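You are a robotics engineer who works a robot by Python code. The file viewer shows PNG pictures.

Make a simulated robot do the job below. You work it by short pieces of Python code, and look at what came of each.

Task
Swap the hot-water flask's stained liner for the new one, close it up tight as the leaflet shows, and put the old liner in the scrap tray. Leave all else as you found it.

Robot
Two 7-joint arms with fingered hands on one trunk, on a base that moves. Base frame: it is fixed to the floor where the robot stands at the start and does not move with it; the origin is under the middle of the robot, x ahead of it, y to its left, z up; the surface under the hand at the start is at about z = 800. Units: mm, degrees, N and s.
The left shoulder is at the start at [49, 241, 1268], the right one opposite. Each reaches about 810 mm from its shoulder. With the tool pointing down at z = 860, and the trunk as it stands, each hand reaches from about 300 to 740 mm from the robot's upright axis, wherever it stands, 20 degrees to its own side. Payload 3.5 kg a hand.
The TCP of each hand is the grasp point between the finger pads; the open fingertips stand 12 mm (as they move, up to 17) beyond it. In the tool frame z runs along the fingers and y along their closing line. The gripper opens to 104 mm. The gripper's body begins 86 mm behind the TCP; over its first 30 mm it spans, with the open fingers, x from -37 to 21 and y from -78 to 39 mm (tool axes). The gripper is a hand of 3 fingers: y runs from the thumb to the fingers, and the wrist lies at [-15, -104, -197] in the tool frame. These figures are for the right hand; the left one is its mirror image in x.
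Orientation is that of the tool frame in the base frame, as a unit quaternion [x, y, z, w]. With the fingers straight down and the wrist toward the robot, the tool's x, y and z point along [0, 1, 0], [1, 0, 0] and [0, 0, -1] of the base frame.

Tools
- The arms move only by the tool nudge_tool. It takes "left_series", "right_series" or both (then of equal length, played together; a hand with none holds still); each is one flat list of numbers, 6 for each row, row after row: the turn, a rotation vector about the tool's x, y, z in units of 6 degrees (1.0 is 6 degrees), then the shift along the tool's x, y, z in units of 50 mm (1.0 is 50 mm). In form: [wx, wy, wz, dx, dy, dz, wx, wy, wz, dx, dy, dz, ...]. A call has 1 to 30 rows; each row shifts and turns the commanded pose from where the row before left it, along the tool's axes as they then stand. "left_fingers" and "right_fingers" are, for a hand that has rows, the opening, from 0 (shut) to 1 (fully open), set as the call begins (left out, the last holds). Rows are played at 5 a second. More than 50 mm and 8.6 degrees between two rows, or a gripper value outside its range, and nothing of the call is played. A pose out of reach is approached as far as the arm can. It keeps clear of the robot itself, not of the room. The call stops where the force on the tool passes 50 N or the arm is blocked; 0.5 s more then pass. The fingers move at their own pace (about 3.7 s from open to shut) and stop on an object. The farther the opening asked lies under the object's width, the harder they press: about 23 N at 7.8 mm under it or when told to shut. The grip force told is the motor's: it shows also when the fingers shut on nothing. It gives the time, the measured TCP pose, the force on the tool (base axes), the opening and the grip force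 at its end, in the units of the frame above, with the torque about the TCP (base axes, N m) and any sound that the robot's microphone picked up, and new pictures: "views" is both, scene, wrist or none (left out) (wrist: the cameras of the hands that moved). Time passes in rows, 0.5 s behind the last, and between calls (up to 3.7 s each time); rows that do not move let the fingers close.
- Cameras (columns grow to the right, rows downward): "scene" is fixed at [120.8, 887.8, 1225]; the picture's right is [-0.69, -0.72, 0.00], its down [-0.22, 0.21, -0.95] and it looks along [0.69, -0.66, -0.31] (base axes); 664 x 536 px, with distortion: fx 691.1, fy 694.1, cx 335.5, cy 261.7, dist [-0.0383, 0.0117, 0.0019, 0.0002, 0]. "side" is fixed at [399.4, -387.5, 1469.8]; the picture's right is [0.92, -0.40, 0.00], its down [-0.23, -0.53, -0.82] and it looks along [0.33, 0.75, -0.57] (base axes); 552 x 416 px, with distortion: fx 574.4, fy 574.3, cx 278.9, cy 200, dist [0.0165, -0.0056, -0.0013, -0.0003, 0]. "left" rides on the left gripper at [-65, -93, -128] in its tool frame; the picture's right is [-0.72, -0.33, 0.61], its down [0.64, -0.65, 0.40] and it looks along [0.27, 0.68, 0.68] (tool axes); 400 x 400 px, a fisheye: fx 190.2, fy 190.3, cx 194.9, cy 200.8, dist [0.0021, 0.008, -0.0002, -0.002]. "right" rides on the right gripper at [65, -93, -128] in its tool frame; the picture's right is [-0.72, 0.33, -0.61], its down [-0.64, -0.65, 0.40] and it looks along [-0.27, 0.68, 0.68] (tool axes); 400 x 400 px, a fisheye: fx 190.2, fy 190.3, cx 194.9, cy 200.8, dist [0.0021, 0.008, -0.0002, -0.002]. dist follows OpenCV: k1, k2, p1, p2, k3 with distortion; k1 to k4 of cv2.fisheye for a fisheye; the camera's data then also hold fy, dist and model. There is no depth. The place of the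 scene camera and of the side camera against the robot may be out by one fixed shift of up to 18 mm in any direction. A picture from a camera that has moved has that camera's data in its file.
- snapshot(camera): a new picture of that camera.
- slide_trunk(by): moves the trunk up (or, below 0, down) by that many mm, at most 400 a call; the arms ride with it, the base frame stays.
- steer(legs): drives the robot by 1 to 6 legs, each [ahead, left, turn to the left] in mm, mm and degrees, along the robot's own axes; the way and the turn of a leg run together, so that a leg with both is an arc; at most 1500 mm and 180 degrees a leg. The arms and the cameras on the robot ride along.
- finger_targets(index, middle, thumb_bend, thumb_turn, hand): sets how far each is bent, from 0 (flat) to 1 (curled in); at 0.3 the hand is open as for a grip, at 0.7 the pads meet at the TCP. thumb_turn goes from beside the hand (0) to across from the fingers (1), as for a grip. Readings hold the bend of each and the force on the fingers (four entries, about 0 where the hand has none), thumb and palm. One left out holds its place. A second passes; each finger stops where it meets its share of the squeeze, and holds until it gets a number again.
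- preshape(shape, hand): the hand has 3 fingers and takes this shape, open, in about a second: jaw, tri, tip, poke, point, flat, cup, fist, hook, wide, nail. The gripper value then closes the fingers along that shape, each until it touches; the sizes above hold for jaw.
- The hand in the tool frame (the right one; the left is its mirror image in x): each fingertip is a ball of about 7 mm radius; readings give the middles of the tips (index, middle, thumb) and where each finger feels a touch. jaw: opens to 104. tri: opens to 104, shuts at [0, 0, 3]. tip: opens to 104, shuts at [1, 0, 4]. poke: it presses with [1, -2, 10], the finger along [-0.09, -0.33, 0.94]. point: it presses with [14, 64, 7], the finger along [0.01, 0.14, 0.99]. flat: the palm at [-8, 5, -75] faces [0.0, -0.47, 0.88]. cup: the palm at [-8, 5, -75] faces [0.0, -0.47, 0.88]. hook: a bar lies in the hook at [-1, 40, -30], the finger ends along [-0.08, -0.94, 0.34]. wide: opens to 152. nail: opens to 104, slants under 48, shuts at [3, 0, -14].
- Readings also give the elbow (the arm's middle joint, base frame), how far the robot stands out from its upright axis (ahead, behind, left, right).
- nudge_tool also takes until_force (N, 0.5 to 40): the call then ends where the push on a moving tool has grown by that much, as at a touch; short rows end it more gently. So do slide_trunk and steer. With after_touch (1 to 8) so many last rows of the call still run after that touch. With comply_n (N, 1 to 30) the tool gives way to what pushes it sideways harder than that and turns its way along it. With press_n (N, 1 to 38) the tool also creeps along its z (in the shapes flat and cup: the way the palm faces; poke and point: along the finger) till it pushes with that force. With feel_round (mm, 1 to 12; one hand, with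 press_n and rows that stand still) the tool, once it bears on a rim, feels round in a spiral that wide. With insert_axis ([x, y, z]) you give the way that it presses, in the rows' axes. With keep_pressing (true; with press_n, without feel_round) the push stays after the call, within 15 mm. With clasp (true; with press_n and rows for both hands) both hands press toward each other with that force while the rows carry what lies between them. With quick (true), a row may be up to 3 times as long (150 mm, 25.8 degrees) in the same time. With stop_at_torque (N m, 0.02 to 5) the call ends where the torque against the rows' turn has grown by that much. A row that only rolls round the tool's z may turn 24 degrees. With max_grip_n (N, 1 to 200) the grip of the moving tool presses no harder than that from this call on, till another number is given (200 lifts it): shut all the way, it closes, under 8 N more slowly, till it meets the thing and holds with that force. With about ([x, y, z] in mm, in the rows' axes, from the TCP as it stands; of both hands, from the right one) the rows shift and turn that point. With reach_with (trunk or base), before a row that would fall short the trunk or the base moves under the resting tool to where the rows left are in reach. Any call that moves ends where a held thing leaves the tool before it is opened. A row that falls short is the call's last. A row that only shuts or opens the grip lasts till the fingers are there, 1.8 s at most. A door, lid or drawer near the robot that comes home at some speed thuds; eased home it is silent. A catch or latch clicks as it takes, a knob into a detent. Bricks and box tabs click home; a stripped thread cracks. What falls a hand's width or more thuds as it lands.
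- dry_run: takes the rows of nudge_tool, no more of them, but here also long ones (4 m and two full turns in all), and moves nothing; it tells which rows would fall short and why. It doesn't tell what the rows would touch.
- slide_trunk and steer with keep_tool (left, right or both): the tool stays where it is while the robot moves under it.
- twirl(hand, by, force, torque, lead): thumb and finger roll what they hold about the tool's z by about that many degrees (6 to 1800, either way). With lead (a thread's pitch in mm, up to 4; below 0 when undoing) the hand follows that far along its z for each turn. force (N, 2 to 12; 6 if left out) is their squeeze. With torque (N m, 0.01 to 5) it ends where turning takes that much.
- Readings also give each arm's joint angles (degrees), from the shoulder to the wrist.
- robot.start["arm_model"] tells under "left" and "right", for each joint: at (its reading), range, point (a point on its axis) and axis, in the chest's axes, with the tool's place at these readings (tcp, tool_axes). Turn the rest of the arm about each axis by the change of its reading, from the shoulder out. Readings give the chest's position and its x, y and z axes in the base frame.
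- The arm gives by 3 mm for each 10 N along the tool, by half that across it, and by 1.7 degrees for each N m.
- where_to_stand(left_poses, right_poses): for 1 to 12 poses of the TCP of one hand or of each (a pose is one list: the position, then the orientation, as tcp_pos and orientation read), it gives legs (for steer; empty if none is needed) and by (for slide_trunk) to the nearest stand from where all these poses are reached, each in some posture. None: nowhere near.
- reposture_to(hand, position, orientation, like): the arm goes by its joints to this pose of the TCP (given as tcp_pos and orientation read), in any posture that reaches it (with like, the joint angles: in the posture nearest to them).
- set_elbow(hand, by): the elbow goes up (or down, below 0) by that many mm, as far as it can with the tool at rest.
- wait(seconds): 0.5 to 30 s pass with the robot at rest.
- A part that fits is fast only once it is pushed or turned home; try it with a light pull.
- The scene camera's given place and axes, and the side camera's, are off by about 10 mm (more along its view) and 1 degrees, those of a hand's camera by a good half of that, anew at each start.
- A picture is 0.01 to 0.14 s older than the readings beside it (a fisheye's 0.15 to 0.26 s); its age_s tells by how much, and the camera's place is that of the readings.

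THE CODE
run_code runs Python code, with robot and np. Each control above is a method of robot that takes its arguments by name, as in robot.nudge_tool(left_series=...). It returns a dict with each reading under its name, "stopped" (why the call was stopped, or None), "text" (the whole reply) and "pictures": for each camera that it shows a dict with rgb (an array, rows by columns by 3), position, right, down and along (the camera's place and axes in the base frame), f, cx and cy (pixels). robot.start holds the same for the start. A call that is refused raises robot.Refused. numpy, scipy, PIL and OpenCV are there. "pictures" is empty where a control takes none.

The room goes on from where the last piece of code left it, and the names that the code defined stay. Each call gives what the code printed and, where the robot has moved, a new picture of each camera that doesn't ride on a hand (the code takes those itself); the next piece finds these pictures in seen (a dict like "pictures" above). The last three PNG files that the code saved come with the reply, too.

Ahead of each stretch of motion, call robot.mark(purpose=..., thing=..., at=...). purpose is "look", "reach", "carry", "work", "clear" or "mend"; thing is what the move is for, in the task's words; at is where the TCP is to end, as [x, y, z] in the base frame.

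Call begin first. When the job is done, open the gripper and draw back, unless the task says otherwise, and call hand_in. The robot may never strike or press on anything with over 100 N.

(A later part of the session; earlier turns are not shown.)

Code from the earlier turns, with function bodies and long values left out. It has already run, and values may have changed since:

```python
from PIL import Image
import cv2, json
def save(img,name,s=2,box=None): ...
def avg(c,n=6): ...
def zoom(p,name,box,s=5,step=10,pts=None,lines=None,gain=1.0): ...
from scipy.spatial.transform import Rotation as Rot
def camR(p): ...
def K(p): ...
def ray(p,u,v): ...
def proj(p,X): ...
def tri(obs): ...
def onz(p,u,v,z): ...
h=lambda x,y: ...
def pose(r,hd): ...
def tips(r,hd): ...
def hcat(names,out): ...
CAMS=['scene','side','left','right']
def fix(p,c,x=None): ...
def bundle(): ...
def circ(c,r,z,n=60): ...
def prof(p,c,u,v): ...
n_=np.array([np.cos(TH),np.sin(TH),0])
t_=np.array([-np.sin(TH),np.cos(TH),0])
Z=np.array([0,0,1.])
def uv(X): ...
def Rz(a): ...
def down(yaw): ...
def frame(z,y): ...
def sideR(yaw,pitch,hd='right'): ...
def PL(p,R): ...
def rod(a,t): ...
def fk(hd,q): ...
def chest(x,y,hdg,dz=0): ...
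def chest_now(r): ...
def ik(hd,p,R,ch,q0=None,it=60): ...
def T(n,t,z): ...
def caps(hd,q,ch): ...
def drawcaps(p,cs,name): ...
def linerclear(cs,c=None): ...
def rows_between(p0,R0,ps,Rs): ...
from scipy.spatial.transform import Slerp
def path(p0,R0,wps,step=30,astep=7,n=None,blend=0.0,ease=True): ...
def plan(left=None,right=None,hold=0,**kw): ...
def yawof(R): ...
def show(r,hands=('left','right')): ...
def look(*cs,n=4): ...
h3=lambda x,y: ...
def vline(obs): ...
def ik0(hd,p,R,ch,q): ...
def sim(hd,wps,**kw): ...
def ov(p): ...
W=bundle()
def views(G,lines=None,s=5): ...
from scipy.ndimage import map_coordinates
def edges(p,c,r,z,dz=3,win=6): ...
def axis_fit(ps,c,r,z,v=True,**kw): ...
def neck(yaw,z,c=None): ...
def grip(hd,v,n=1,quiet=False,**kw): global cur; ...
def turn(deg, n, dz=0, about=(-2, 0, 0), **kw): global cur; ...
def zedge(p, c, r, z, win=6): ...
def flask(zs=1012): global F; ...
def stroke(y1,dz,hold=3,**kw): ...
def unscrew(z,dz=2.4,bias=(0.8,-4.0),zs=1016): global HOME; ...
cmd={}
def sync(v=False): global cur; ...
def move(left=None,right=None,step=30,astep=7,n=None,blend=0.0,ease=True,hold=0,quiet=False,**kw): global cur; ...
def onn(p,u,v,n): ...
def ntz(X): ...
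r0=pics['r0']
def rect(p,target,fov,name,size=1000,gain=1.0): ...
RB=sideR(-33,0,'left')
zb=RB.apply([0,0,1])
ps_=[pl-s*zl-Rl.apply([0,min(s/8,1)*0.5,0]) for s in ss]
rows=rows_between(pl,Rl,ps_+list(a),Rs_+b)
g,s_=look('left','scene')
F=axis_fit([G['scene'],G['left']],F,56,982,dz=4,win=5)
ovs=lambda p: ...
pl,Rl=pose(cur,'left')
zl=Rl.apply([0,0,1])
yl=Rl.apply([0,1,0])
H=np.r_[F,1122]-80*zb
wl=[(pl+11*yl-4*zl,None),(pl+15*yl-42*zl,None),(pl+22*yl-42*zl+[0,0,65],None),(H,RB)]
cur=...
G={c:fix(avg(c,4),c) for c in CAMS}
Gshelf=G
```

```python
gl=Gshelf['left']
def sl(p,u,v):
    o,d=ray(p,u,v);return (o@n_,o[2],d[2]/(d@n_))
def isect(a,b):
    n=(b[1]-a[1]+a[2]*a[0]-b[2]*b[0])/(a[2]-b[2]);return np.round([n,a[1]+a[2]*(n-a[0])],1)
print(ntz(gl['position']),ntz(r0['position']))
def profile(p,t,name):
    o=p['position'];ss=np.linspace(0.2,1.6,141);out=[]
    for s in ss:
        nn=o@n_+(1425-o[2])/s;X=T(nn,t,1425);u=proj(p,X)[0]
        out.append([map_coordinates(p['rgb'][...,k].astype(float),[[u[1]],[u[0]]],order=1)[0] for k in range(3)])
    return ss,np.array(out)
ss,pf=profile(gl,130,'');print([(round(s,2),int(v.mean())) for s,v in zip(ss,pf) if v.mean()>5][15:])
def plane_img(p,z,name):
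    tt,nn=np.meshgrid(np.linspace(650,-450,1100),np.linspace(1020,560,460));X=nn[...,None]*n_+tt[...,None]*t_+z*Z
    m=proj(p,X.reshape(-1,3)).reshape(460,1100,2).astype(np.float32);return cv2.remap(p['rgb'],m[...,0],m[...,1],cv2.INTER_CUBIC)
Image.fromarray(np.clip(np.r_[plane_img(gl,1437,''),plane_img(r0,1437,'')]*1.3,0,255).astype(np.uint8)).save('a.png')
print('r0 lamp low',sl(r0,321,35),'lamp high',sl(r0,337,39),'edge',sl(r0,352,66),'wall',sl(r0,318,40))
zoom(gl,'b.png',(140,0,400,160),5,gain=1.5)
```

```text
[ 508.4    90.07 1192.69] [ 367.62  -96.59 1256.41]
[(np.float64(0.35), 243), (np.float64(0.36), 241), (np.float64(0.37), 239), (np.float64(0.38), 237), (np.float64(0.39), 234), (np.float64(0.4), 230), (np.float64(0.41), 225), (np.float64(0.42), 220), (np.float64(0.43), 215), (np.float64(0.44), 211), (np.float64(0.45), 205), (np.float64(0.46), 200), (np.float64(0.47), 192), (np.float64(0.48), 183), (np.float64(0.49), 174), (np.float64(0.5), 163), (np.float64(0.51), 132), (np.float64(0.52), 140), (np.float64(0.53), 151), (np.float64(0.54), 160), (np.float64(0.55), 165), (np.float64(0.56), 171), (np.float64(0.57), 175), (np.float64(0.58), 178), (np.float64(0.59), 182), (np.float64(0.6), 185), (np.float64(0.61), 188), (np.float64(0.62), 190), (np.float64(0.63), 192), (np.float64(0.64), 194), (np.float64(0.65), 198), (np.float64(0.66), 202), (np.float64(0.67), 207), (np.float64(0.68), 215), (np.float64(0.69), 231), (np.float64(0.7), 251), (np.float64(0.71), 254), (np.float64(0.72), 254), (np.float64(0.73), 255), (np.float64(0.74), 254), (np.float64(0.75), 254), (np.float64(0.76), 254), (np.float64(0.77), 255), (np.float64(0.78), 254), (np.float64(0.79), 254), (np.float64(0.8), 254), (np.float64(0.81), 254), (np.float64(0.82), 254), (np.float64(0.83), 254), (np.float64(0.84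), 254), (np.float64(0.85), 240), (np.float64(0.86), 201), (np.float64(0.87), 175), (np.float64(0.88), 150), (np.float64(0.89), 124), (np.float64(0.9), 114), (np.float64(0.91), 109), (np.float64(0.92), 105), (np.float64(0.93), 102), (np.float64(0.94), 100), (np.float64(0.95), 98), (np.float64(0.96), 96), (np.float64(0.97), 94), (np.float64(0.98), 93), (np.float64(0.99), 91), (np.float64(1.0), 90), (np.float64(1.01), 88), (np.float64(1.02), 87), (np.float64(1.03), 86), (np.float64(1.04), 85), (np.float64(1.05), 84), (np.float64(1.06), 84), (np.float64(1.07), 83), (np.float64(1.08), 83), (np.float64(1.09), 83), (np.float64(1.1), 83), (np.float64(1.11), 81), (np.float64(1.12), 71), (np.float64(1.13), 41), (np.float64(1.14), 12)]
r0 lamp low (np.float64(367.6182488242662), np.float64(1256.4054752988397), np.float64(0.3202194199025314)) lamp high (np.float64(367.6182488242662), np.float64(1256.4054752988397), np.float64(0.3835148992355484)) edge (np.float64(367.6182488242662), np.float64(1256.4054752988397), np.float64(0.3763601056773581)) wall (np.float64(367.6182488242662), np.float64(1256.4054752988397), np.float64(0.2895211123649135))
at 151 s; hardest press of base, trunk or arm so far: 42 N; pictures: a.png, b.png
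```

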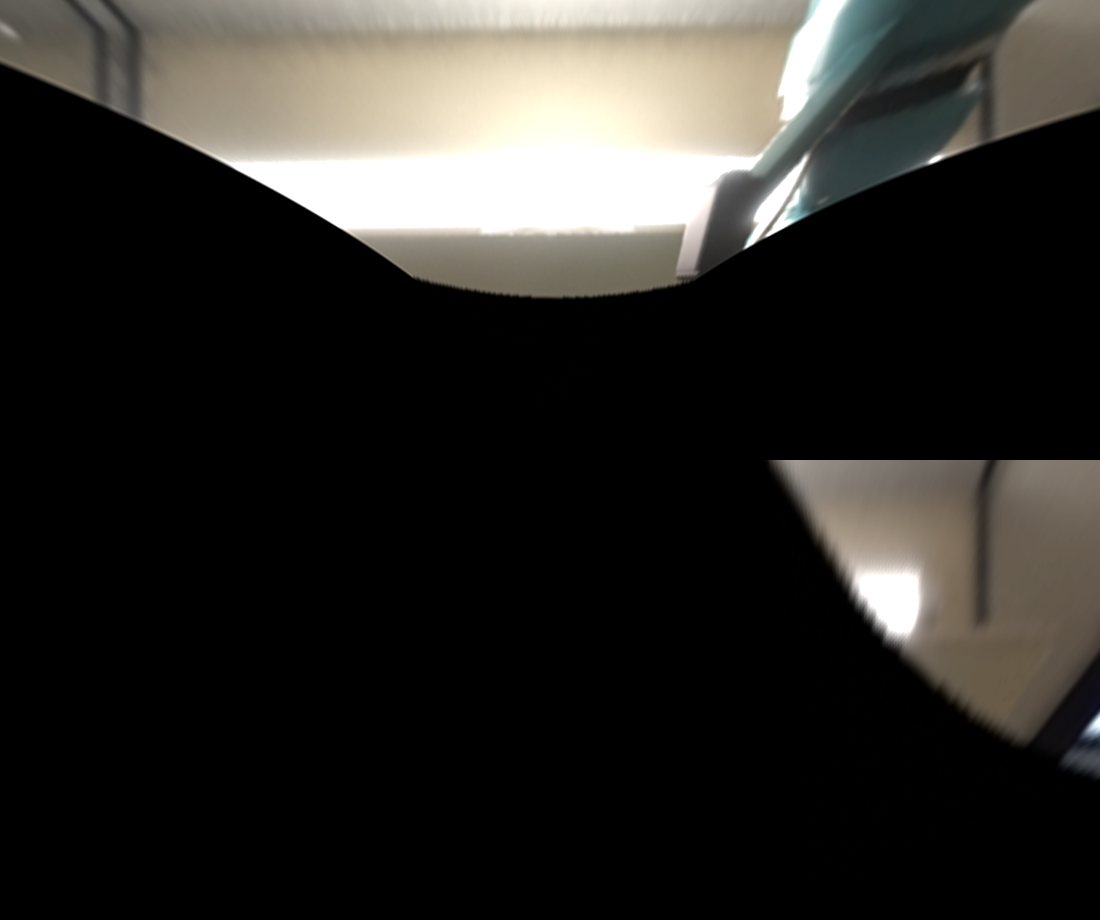

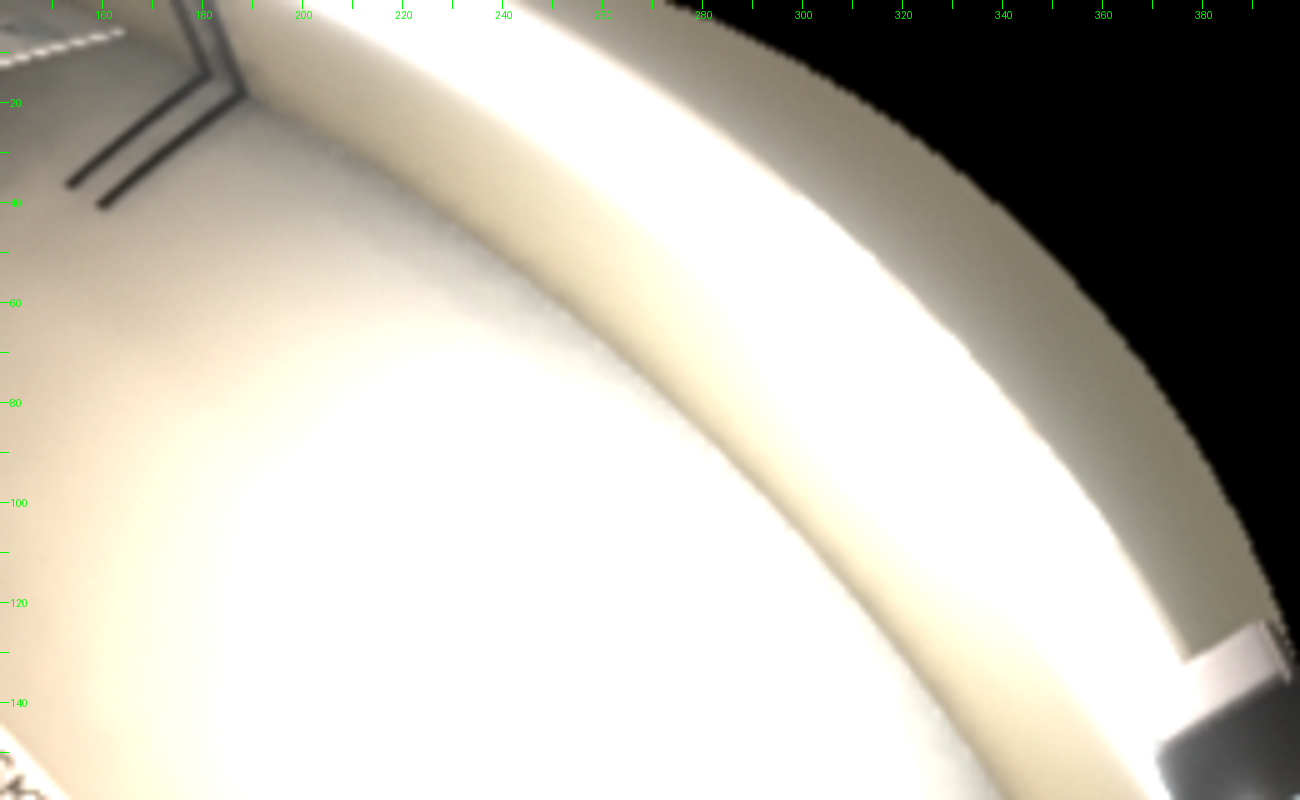

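```python
def shelfclear(hd,q,ch):
    c,C=ch;pp,RR,pts,axs=fk(hd,q);w=lambda x:C@x+c;tl_=lambda v:w(pp+RR@np.array(v,float));best=1e9
    for a,b,r in[(w(pts[3]),w(pts[5]),45),(w(pts[3]),w(pts[3]),72),(w(pts[5]),w(pts[5]),53),(w(pts[5]),tl_([-15,-60,-139]),36),(tl_([-15,-60,-139]),tl_([-8,20,-85]),26),(tl_([65,-93,-128]),tl_([60,-100,-145]),22)]:
        for s in np.linspace(0,1,12):
            X=a+(b-a)*s;best=min(best,np.hypot(max(749-X@n_,0),max(1398-X[2],0))-r)
    return round(best)
def sim(hd,wps,other=None,**kw):
    sync();ps,Rs=path(*pose(cur,hd),wps,**kw);q=np.array(cur[hd+'_joint angles']);ch=chest_now(cur)
    for i,(p,R) in enumerate(zip(ps,Rs)):
        q,e,mg,el=ik0(hd,p,R,ch,q)
        if i%2==0 or i==len(ps)-1: print(hd,p.round(),q.round(),round(e,1),el.round(),'liner',linerclear(caps(hd,q,ch)),'shelf',shelfclear(hd,q,ch))
F=np.array([712.5,157.3])
wr=[neck(32,1165,F+[2.5,-1.5]),neck(32,1246,F+[2.5,-1.5])]
sim('right',wr,step=10)
robot.mark(purpose='work',thing='old liner',at=[715,156,1246])
move(right=wr,step=10,blend=.5)
G={c:fix(avg(c,4),c) for c in CAMS};Gout=G;sync();linout=pose(cur,'right')
zoom(G['scene'],'a.png',(330,0,480,260),4,gain=1.4);zoom(G['left'],'b.png',(0,0,400,400),3,gain=1.2)
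```

```text
right [ 718.  152. 1146.] [ 86.  33. -63. 100.  57. -89.  49.] 0.0 [ 595. -172. 1236.] liner 342 shelf 68
right [ 715.  156. 1163.] [ 88.  32. -62.  99.  58. -91.  49.] 0.0 [ 596. -165. 1245.] liner 347 shelf 63
right [ 715.  156. 1181.] [ 90.  31. -61.  98.  59. -93.  48.] 0.0 [ 597. -160. 1255.] liner 355 shelf 59
right [ 715.  156. 1200.] [ 92.  31. -61.  97.  61. -95.  47.] 0.0 [ 598. -156. 1266.] liner 364 shelf 54
right [ 715.  156. 1218.] [ 94.  30. -60.  95.  62. -96.  47.] 0.0 [ 598. -152. 1276.] liner 372 shelf 44
right [ 715.  156. 1236.] [ 96.  29. -59.  93.  63. -97.  46.] 0.0 [ 597. -147. 1287.] liner 381 shelf 33
right [ 715.  156. 1246.] [ 97.  28. -59.  92.  64. -98.  45.] 0.0 [ 597. -145. 1293.] liner 386 shelf 25
t 153.6 stopped: None {'right_touch': [[3.9, 21.0, 4.5], [-9.0, 18.6, 4.1], [0.2, -24.2, 2.9]], "right joints allow a turn about the tool's z of": [100.0, -100.0], 'hardest press of base, trunk or arm so far': '42 N', 'stops so far': 1}
  right [ 715.1  157.7 1245.9] z [0.0, 0.0, -1.0] yaw 32.1 F [ 0.1  0.1 -3.8] T [-0.02 -0.02 -0.02] w 34.8 g 18.4 [11.4  7.   0.1  0.  16.6  0.1]
     q [ 96.6  28.  -57.9  92.2  63.1 -98.5  44.8] el [ 598.2 -143.6 1287.9] tips [[6.1, 23.5, 4.9], [-11.2, 23.2, 4.5], [1.5, -28.8, 2.7]]
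at 154 s; hardest press of base, trunk or arm so far: 42 N; pictures: scene, side, a.png, b.png
```

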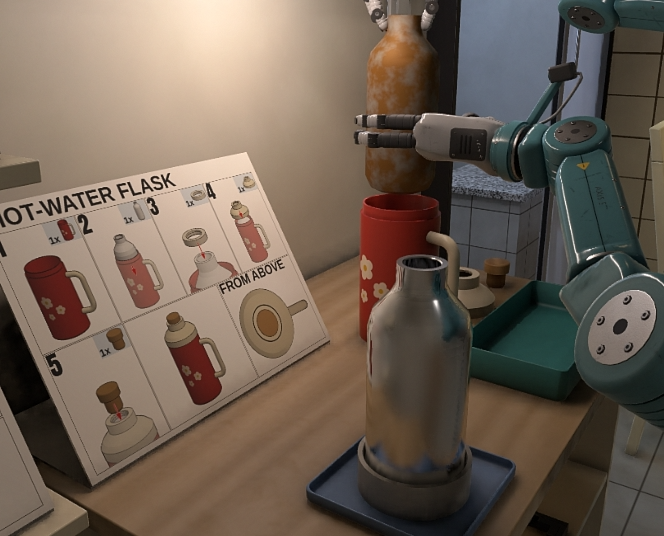

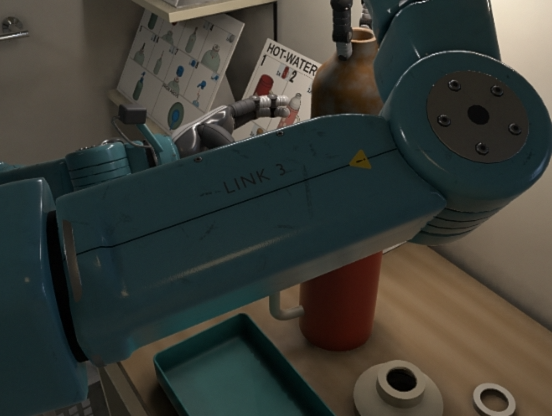

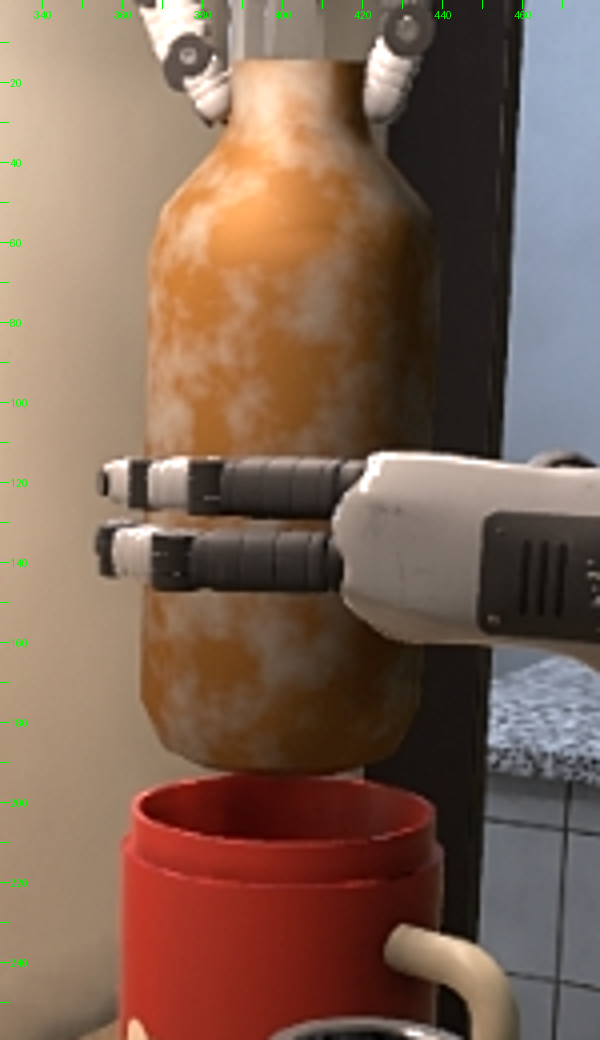

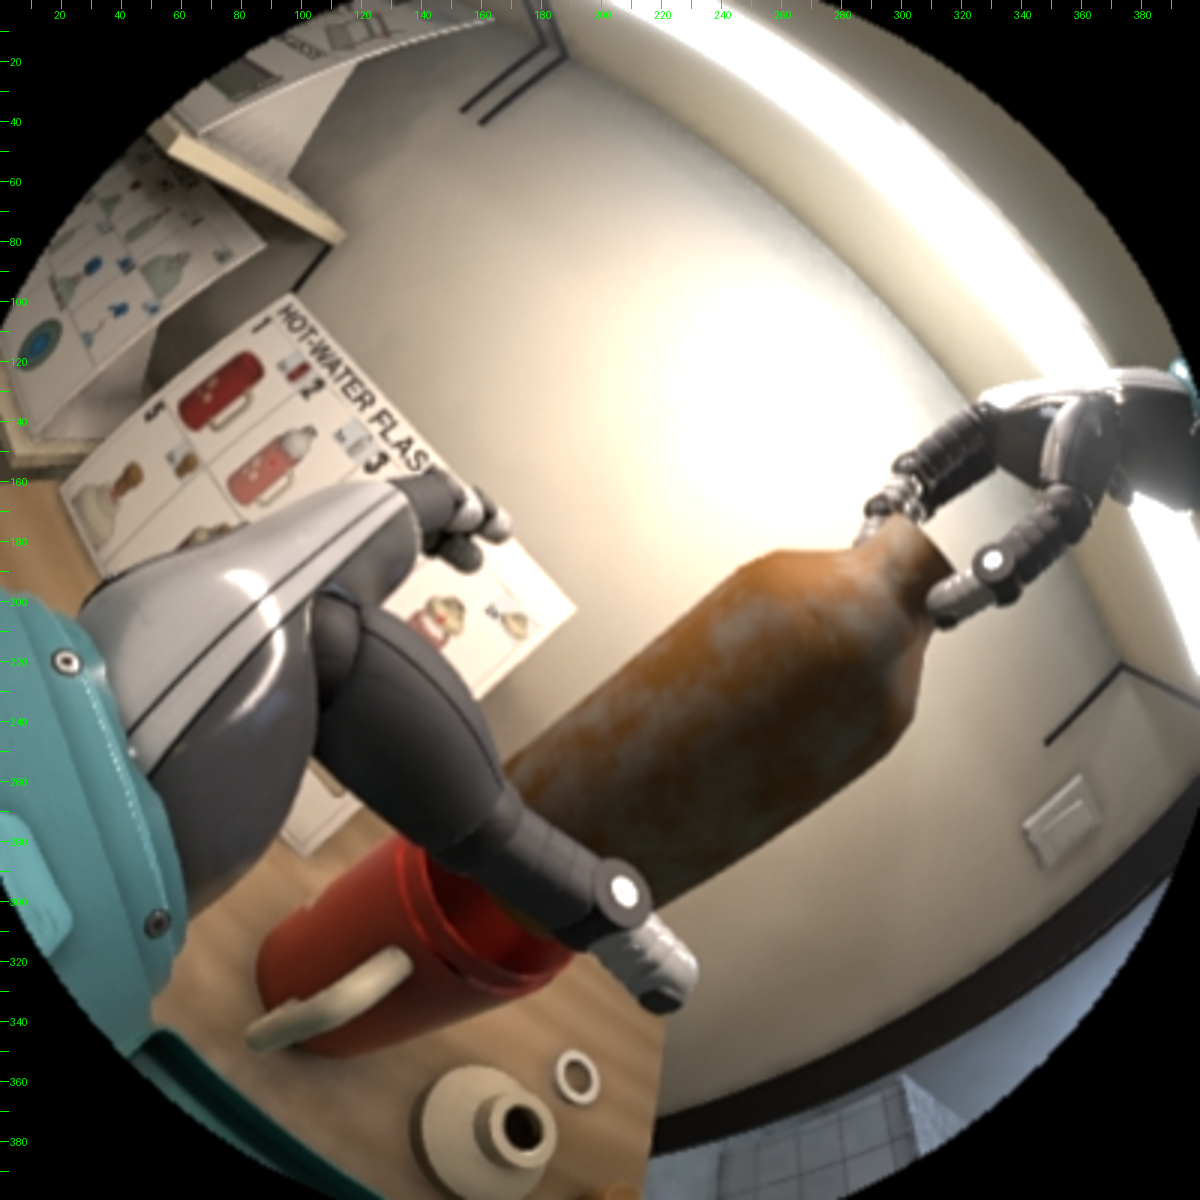

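```python
a1=axis_fit([G['scene'],G['left']],[714,156],48,1170,dz=6,win=5);a2=axis_fit([G['scene'],G['left']],[714,156],48,1085,dz=6,win=5)
print('bottom',zedge(G['scene'],a2,38,1026,10),'top',zedge(G['scene'],a1,23,1253,5))
sd=G['side']
print('tray side now',[ntz(onz(sd,*q,845)) for q in[(242.5,312.8),(154,359)]])
for k in('c1','c2','c3','c4'): print(k,ntz(W[k]))
sync();pl,Rl=pose(cur,'left');pr_,Rr_=pose(cur,'right');print(pl,pr_)
off=(a1+a2)/2-pr_[:2];print(off)
tgt=np.r_[(pl+Rl.apply([0,0,1.5]))[:2]-off,1243]
sim('right',[(tgt,None)])
print(robot.dry_run(**plan(right=[(tgt,None),(tgt+[0,0,40],None)],step=14))['text'])
```

```text
axis z 1170 [709.2  157.74] res [0. 0.] r [46.29 47.99]
axis z 1085 [710.46 158.47] res [ 0. -0.] r [47.27 47.88]
bottom 1024.98 top 1252.87
tray side now [array([603.85,  76.56, 845.  ]), array([461.1 ,  72.51, 845.  ])]
c1 [602.5   74.8  846.22]
c2 [462.    77.19 841.66]
c3 [ 600.97 -213.53  845.23]
c4 [ 458.21 -212.13  846.31]
[ 644.49  199.16 1122.64] [ 714.99  157.12 1245.96]
[-5.16  0.98]
right [ 705.  163. 1246.] [ 97.  27. -58.  93.  63. -99.  46.] 0.0 [ 597. -139. 1291.] liner 376 shelf 30
right [ 670.  185. 1244.] [  97.   24.  -59.   97.   63. -102.   53.] 0.0 [ 596. -120. 1293.] liner 343 shelf 50
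right [ 651.  197. 1243.] [  98.   21.  -59.   99.   63. -104.   57.] 0.0 [ 595. -109. 1294.] liner 326 shelf 60
every row is in reach
right fingertips at the last pose, as now bent (base frame): [[667.0, 215.0, 1279.0], [675.0, 200.0, 1279.0], [625.0, 183.0, 1279.0]]
at 154 s; hardest press of base, trunk or arm so far: 42 N; pictures: scene, side
```

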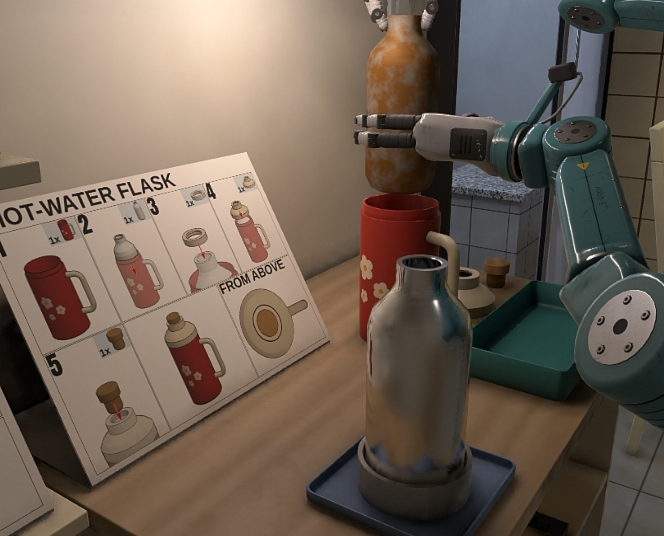

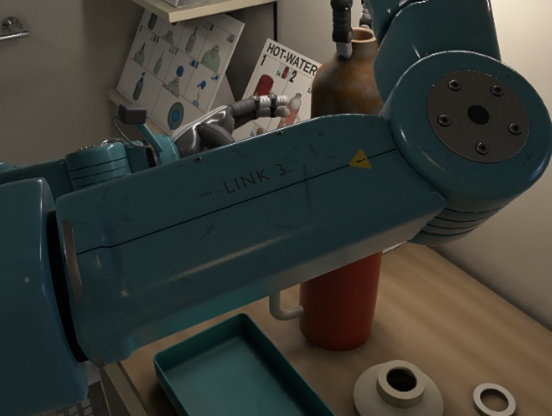

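```python
tgt=np.r_[(pl+Rl.apply([0,0,1.0]))[:2]-[-3.5,0.3],1240]
robot.mark(purpose='carry',thing='old liner',at=[float(x) for x in tgt])
move([(pl,None)],[(tgt+[25,-15,6],None),(tgt,None)],step=13,blend=.5,left_fingers=0.8)
G={c:fix(avg(c,2),c) for c in CAMS}
zoom(G['right'],'c.png',(40,160,260,380),4,pts=proj(G['right'],tips(cur,'left')))
if not cur['stopped']:
    grip('left',0,n=8,max_grip_n=20)
G={c:fix(avg(c,4),c) for c in CAMS}
zoom(G['right'],'a.png',(40,160,260,380),4,pts=proj(G['right'],tips(cur,'left')));zoom(G['left'],'b.png',(0,0,400,400),2.5,gain=1.2)
```

```text
t 155.7 stopped: None {'right_touch': [[4.8, 19.8, 4.2], [-8.8, 18.7, 3.7], [-0.8, -24.6, 3.2]], "left joints allow a turn about the tool's z of": [310.0, -110.0], "right joints allow a turn about the tool's z of": [110.0, -120.0], 'hardest press of base, trunk or arm so far': '42 N', 'stops so far': 1}
  left [ 644.9  197.5 1123.8] z [0.838, -0.546, -0.001] yaw 56.9 F [0.5 0.1 0.6] T [ 0.04  0.01 -0.01] w 121.0 g 0.0 [0.  0.1 0.  0.  0.1 0. ]
     q [ 35.7  14.2 -62.4 115.4 -37.5 -59.  151.8] el [ 246.6  412.6 1017.7] tips [[-6.0, 66.1, -1.5], [11.1, 68.0, -1.3], [-0.4, -68.4, -2.4]]
  right [ 647.8  198.4 1239.8] z [0.0, 0.0, -1.0] yaw 32.1 F [-0.8  0.1 -3.5] T [-0.05  0.02  0.02] w 34.6 g 18.1 [10.2  7.3  0.1  0.  17.4  0.1]
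     q [ 100.5   23.2  -64.3   99.8   65.7 -100.2   59.3] el [ 594.5 -116.2 1308.4] tips [[6.3, 24.6, 4.1], [-11.2, 23.2, 4.5], [-0.4, -29.2, 3.1]]
t 158.6 stopped: None {'left_mean force': [-0.07, 0.38, 0.19], 'left_touch': [[-7.0, 45.0, -10.5], [11.0, 47.2, 4.6], [-0.4, -48.3, -3.1]], 'right_mean force': [0.39, -0.4, -2.97], 'right_touch': [[4.8, 20.2, 4.1], [-7.5, 19.4, 3.4], [0.1, -23.6, 3.7]], "left joints allow a turn about the tool's z of": [310.0, -110.0], 'hardest press of base, trunk or arm so far': '42 N', 'stops so far': 1}
  left [ 644.9  197.7 1123.5] z [0.837, -0.547, 0.002] yaw 56.8 F [-0.3  1.4 -0.1] T [-0.01 -0.06  0.  ] w 93.3 g 20.3 [14.6  7.2  0.   0.1 21.7  0. ]
     q [ 35.6  14.3 -62.4 115.4 -37.7 -59.  151.9] el [ 246.6  412.6 1017.7] tips [[-6.8, 52.7, 3.7], [10.6, 52.1, 4.1], [-0.6, -54.4, 3.0]]
  right [ 648.2  198.7 1238.8] z [0.0, 0.0, -1.0] yaw 32.0 F [ 0.1 -0.6 -3.3] T [-0.01  0.    0.  ] w 34.7 g 17.9 [10.7  6.9  0.   0.1 17.3  0. ]
     q [ 100.5   23.2  -64.2   99.7   65.7 -100.3   59.2] el [ 594.5 -116.2 1308.4] tips [[6.3, 24.6, 4.1], [-11.2, 23.2, 4.5], [0.0, -28.7, 2.4]]
at 159 s; hardest press of base, trunk or arm so far: 42 N; pictures: scene, side, c.png, a.png, b.png
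```

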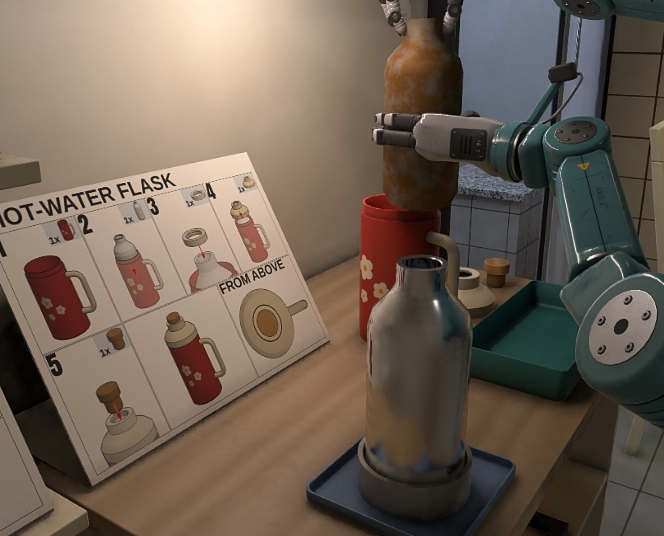

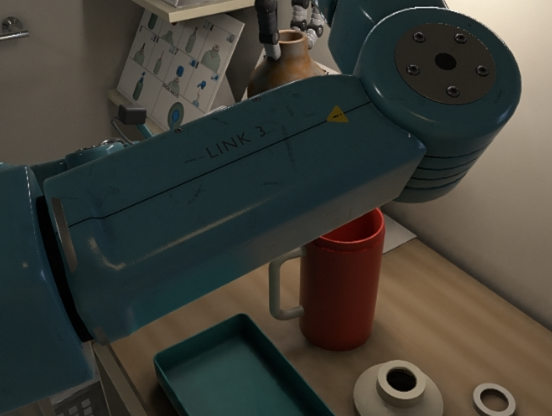

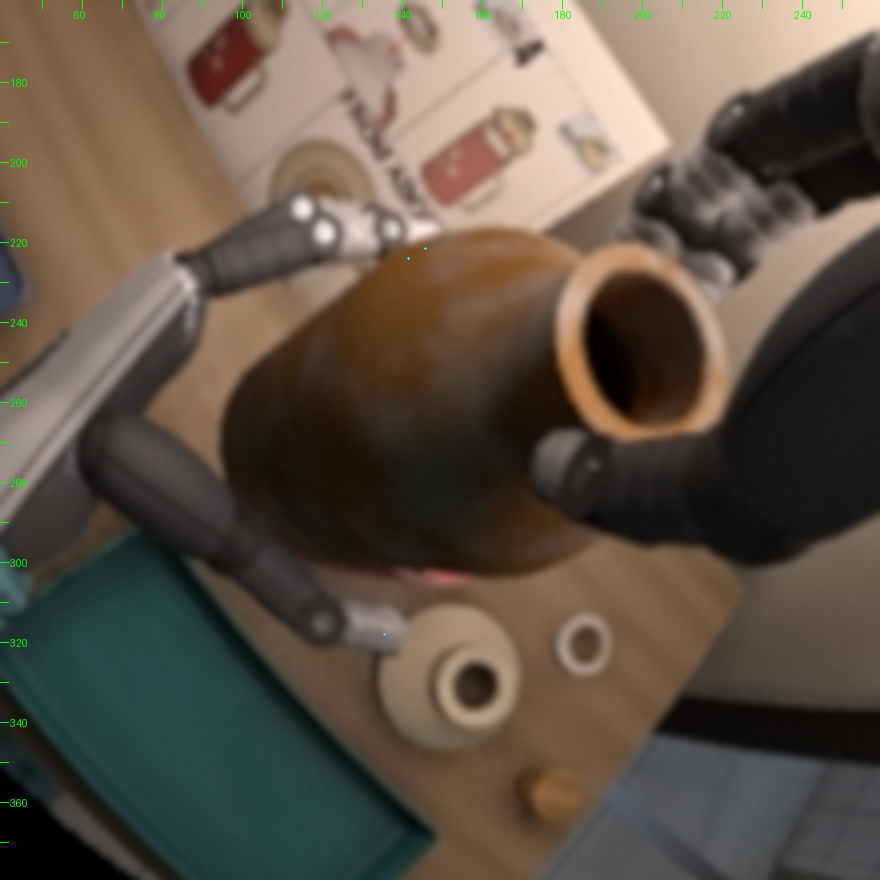

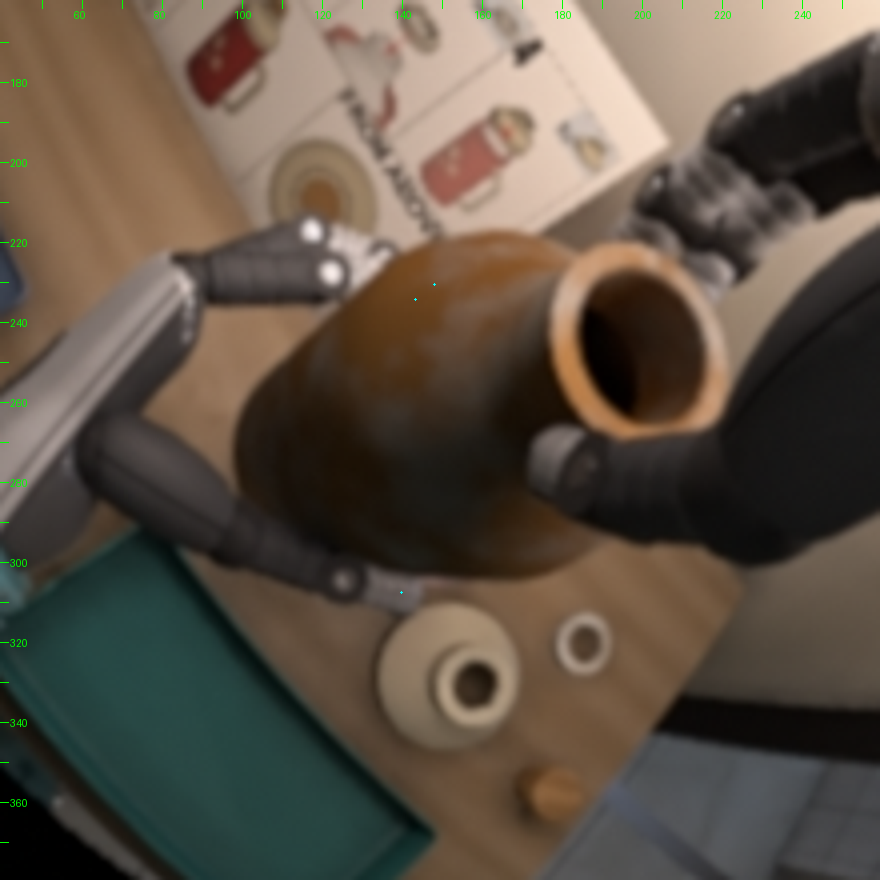

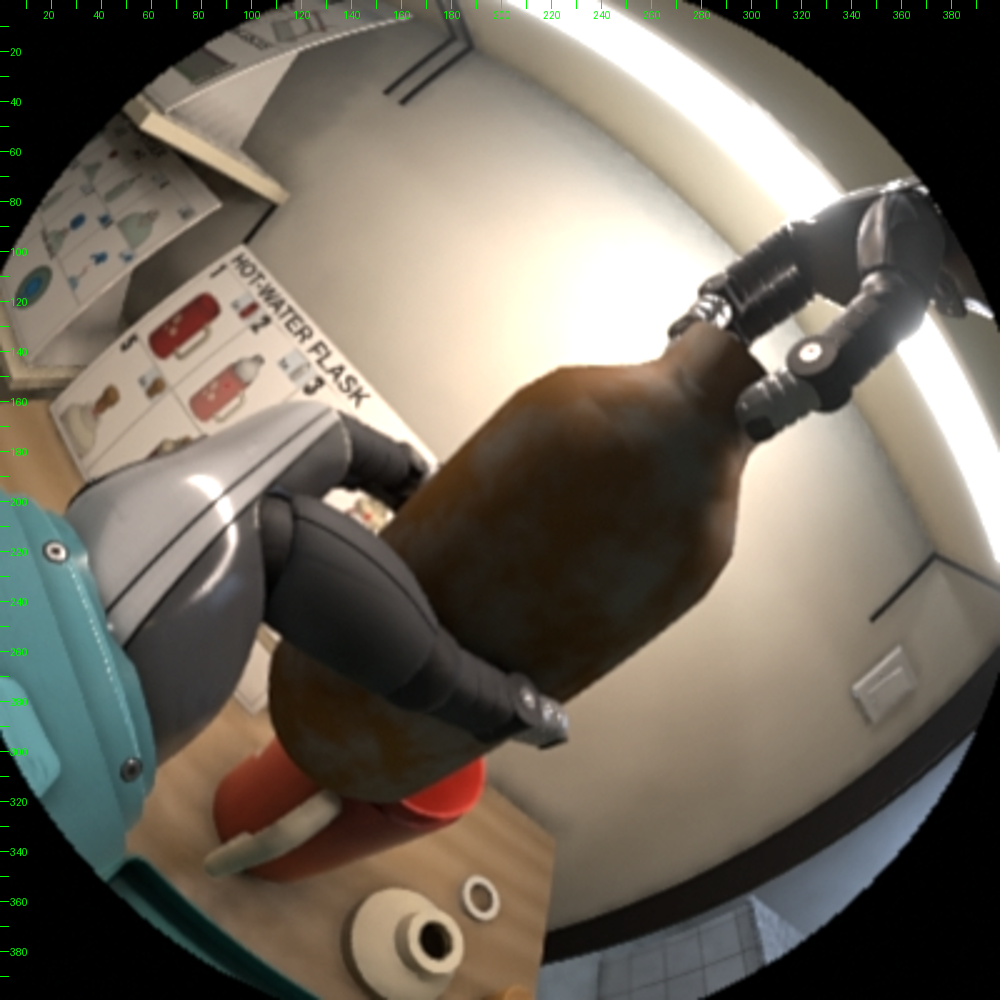

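```python
robot.mark(purpose='clear',thing='old liner',at=[645,197,1275])
grip('right',0.6)
if cur['left_finger_force']>10:
    sync();p,R=pose(cur,'right')
    move(right=[(p+[-2,-1,36],None)],step=12)
    show(cur,['left'])
def obst(X,r):
    d={}
    d['shell']=np.hypot(max(np.linalg.norm(X[:2]-F)-56,0),max(X[2]-1004,0))-r
    hb=np.array([614,157.]);s=np.clip((X[:2]-hb)@(F-hb)/np.sum((F-hb)**2),0,1)
    d['handle']=np.hypot(max(np.linalg.norm(X[:2]-hb-s*(F-hb))-8,0),max(X[2]-976,0))-r
    return d
def capdist(A,B):
    best=1e9;s=np.linspace(0,1,15)[:,None]
    for a,b,r in A:
        for c_,d_,r2 in B:
            best=min(best,np.linalg.norm((a+(b-a)*s)[:,None]-(c_+(d_-c_)*s)[None],axis=2).min()-r-r2)
    return round(best)
sync();pl,Rl=pose(cur,'left');Rt=down(11.5);TR=T(531,-61,0)
SL=Slerp([0,1],Rot.concatenate([Rl,Rt]))
wl=[(T(575,15,1085),SL(.4)),(TR+[0,0,965],Rt),(TR+[0,0,905],Rt)]
ps_,Rs_=path(pl,Rl,wl,step=22,astep=6.5,blend=1);q=np.array(cur['left_joint angles']);ch=chest_now(cur);rc=caps('right',cur['right_joint angles'],ch)
for p_,R_x in zip(ps_,Rs_):
    q,e,mg,el=ik0('left',p_,R_x,ch,q);lin=[(p_+R_x.apply([75,0,0]),p_+R_x.apply([-80,0,0]),52)]
    o=[obst(lin[0][0]+(lin[0][1]-lin[0][0])*s,52) for s in np.linspace(0,1,10)]
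    print(p_.round(),q.round(),el.round(),'new',linerclear(caps('left',q,ch)+lin),'right',capdist(caps('left',q,ch)+lin,rc),{k:round(min(x[k] for x in o)) for k in o[0]})
print(robot.dry_run(**plan(left=wl,step=22,astep=6.5,blend=1))['text'])
```

```text
t 160.2 stopped: None {'left_mean force': [-0.36, 0.2, -0.14], 'left_touch': [[-6.6, 44.8, -9.8], [10.9, 46.7, 5.0], [-0.2, -48.1, -4.4]], 'right_mean force': [0.26, 0.17, -0.76], "right joints allow a turn about the tool's z of": [110.0, -120.0], 'hardest press of base, trunk or arm so far': '42 N', 'stops so far': 1}
  left [ 644.5  198.7 1123.1] z [0.838, -0.546, -0.001] yaw 56.9 F [0.7 0.  0. ] T [0.02 0.02 0.  ] w 93.3 g 20.0 [13.5  7.2  0.1  0.  21.3  0. ]
     q [ 35.7  14.3 -62.4 115.4 -37.5 -59.  151.8] el [ 246.6  412.6 1017.7] tips [[-5.7, 52.5, 4.9], [10.6, 52.1, 4.1], [0.4, -55.1, 2.7]]
  right [ 648.6  197.  1239.6] z [0.001, 0.002, -1.0] yaw 32.1 F [ 0.4 -0.4 -0.2] T [0.04 0.   0.01] w 63.1 g 0.0 [0.1 0.  0.  0.1 0.  0. ]
     q [ 100.5   23.4  -64.1  100.    65.7 -100.3   59.3] el [ 593.1 -119.7 1307.8] tips [[5.1, 38.5, 3.8], [-10.9, 39.2, 4.1], [0.3, -40.2, 2.6]]
t 161.7 stopped: None {'left_touch': [[-5.6, 44.8, -9.6], [10.4, 47.5, 5.4], [0.5, -48.0, -5.3]], "right joints allow a turn about the tool's z of": [100.0, -110.0], 'hardest press of base, trunk or arm so far': '42 N', 'stops so far': 1}
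  right [ 646.3  198.6 1274.8] z [0.0, 0.0, -1.0] yaw 32.1 F [0.8 1.2 0.7] T [0.   0.04 0.01] w 63.1 g 0.0 [0.1 0.1 0.  0.  0.1 0. ]
     q [ 105.3   21.9  -63.7   95.6   69.1 -101.5   57.6] el [ 589.4 -114.3 1334.7] tips [[5.1, 38.5, 3.8], [-10.9, 39.2, 4.1], [0.3, -40.2, 2.6]]
t 161.7 stopped: None {'left_touch': [[-5.6, 44.8, -9.6], [10.4, 47.5, 5.4], [0.5, -48.0, -5.3]], "right joints allow a turn about the tool's z of": [100.0, -110.0], 'hardest press of base, trunk or arm so far': '42 N', 'stops so far': 1}
  left [ 644.5  198.6 1123.3] z [0.837, -0.548, -0.002] yaw 56.8 F [ 1.1  0.2 -0.1] T [ 0.03  0.03 -0.02] w 93.3 g 20.4 [13.7  7.1  0.   0.  21.4  0. ]
     q [ 35.6  14.3 -62.4 115.2 -37.7 -58.8 152. ] el [ 245.8  415.  1017.7] tips [[-5.7, 52.5, 4.9], [10.6, 52.1, 4.1], [0.4, -55.1, 2.7]]
[ 637.  193. 1119.] [ 36.  15. -64. 117. -35. -61. 148.] [ 245.  421. 1021.] new 82 right 14 {'shell': -1, 'handle': 23}
[ 624.  182. 1113.] [ 38.  16. -66. 120. -30. -64. 142.] [ 248.  429. 1026.] new 86 right 19 {'shell': 5, 'handle': 17}
[ 610.  171. 1107.] [ 40.  17. -68. 123. -26. -68. 136.] [ 253.  433. 1031.] new 89 right 29 {'shell': 16, 'handle': 12}
[ 597.  160. 1101.] [ 41.  17. -70. 126. -22. -73. 130.] [ 259.  436. 1036.] new 91 right 44 {'shell': 28, 'handle': 12}
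[ 584.  149. 1095.] [ 43.  16. -71. 128. -18. -77. 125.] [ 268.  435. 1041.] new 90 right 61 {'shell': 41, 'handle': 16}
[ 572.  138. 1089.] [ 45.  15. -73. 129. -14. -82. 120.] [ 278.  431. 1047.] new 83 right 81 {'shell': 53, 'handle': 22}
[ 563.  128. 1080.] [ 47.  13. -74. 130. -10. -86. 115.] [ 288.  426. 1052.] new 75 right 102 {'shell': 62, 'handle': 27}
[ 557.  119. 1069.] [ 49.  11. -75. 129.  -6. -90. 112.] [ 299.  419. 1058.] new 68 right 124 {'shell': 65, 'handle': 29}
[ 554.  110. 1057.] [ 51.   9. -77. 127.  -3. -92. 108.] [ 310.  411. 1063.] new 63 right 138 {'shell': 67, 'handle': 30}
[ 551.  101. 1044.] [ 53.   6. -78. 124.   1. -95. 104.] [ 320.  401. 1069.] new 59 right 141 {'shell': 68, 'handle': 30}
[ 548.   92. 1031.] [ 54.   4. -79. 121.   4. -97. 101.] [ 330.  390. 1075.] new 54 right 135 {'shell': 71, 'handle': 31}
[ 545.   83. 1019.] [ 55.   1. -80. 118.   7. -99.  98.] [ 339.  377. 1081.] new 52 right 130 {'shell': 75, 'handle': 32}
[ 542.   75. 1006.] [  57.   -2.  -81.  114.   10. -101.   95.] [ 348.  363. 1086.] new 53 right 128 {'shell': 80, 'handle': 35}
[539.  66. 993.] [  58.   -5.  -83.  109.   13. -102.   91.] [ 355.  347. 1092.] new 57 right 126 {'shell': 84, 'handle': 37}
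[536.  58. 980.] [  59.   -9.  -84.  104.   15. -103.   88.] [ 361.  331. 1098.] new 65 right 112 {'shell': 87, 'handle': 40}
[534.  51. 966.] [  59.  -12.  -86.   99.   18. -104.   85.] [ 365.  315. 1102.] new 75 right 102 {'shell': 89, 'handle': 41}
[533.  47. 948.] [  58.  -13.  -87.   96.   17. -102.   84.] [ 363.  309. 1098.] new 78 right 107 {'shell': 90, 'handle': 43}
[533.  46. 928.] [ 57. -12. -89.  94.  16. -99.  85.] [ 358.  309. 1091.] new 78 right 120 {'shell': 90, 'handle': 43}
[533.  46. 912.] [ 56. -12. -91.  92.  15. -97.  86.] [ 354.  309. 1086.] new 79 right 131 {'shell': 91, 'handle': 43}
[533.  46. 905.] [ 55. -12. -91.  91.  14. -96.  86.] [ 352.  309. 1084.] new 79 right 137 {'shell': 91, 'handle': 43}
every row is in reach
left fingertips at the last pose, as now bent (base frame): [[586.0, 51.0, 901.0], [582.0, 67.0, 902.0], [479.0, 34.0, 903.0]]
at 162 s; hardest press of base, trunk or arm so far: 42 N; pictures: scene, side
```

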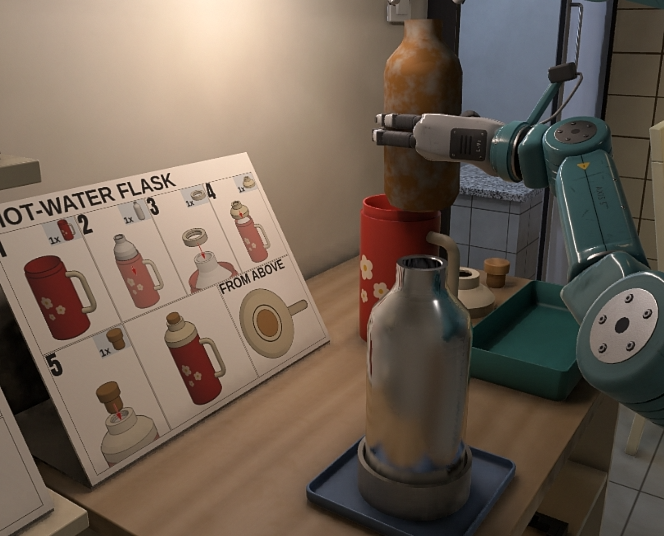

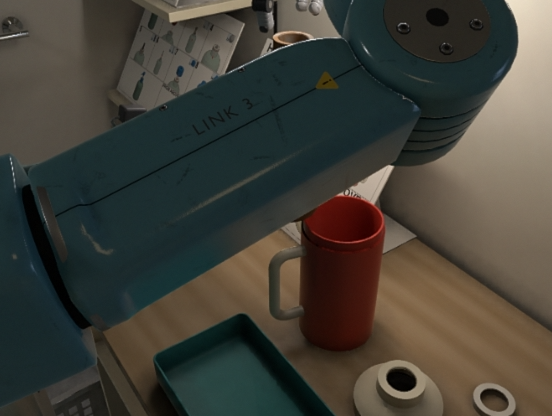

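```python
wl=[(T(590,35,1118),SL(.2)),(T(535,-20,1040),SL(.7)),(TR+[0,0,965],Rt),(TR+[0,0,903],Rt)]
robot.mark(purpose='carry',thing='old liner',at=[float(TR[0]),float(TR[1]),852])
move(left=wl,step=22,astep=6.5,blend=.8)
sync(True)
G={c:fix(avg(c,4),c) for c in CAMS}
pl,Rl=pose(cur,'left')
def lincirc(p,pl,Rl,oy=-0.7,oz=1.0):
    a=np.linspace(0,2*np.pi,50)
    return [proj(p,pl+Rl.apply(np.c_[np.full(50,x),oy+r*np.cos(a),oz+r*np.sin(a)])) for x,r in((107,30),(88,48),(-60,48),(-122,23))]
tray=np.array([T(602.5,75.5,845),T(460.5,75.5,845),T(460.5,-213,845),T(602.5,-213,845),T(602.5,75.5,845)]);tray=np.concatenate([np.linspace(tray[i],tray[i+1],12) for i in range(4)])
for k,nm,box,s in(('side','a.png',(90,200,400,416),4),('scene','b.png',(420,180,664,420),4),('left','c.png',(0,0,400,400),2.5)):
    zoom(G[k],nm,box,s,lines=lincirc(G[k],pl,Rl)+[proj(G[k],tray)],gain=1.5)
```

```text
t 164.9 stopped: None {'left_touch': [[-5.6, 44.9, -9.4], [11.0, 47.1, 5.5], [-1.1, -49.6, -3.5]], 'left hand out of reach, approached as far as the arm can': "row 12 (row 12: the arm would meet the robot's body; short by 11.0 mm and 4.0 degrees)", "left joints allow a turn about the tool's z of": [360.0, -20.0], 'hardest press of base, trunk or arm so far': '42 N', 'stops so far': 1}
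  left [ 533.4   97.6 1052.5] z [0.373, -0.421, -0.827] yaw 28.1 F [ 0.4 -0.3  0.2] T [0.   0.02 0.01] w 92.1 g 20.2 [13.5  6.9  0.1  0.  21.2  0.1]
     q [  51.3    4.3  -76.6  127.2    0.3 -100.7  101.1] el [ 321.4  386.  1064.3] tips [[-5.7, 52.5, 4.9], [11.7, 51.3, 4.5], [0.4, -55.1, 2.7]]
settled left [ 533.04   97.15 1052.47] read [ 533.4   97.6 1052.5] -> [ 533.22   97.38 1052.49]
settled right [ 648.22  199.18 1276.23] read [ 646.4  198.8 1274.7] -> [ 647.06  198.46 1275.65]
at 165 s; hardest press of base, trunk or arm so far: 42 N; pictures: scene, side, a.png, b.png, c.png
```

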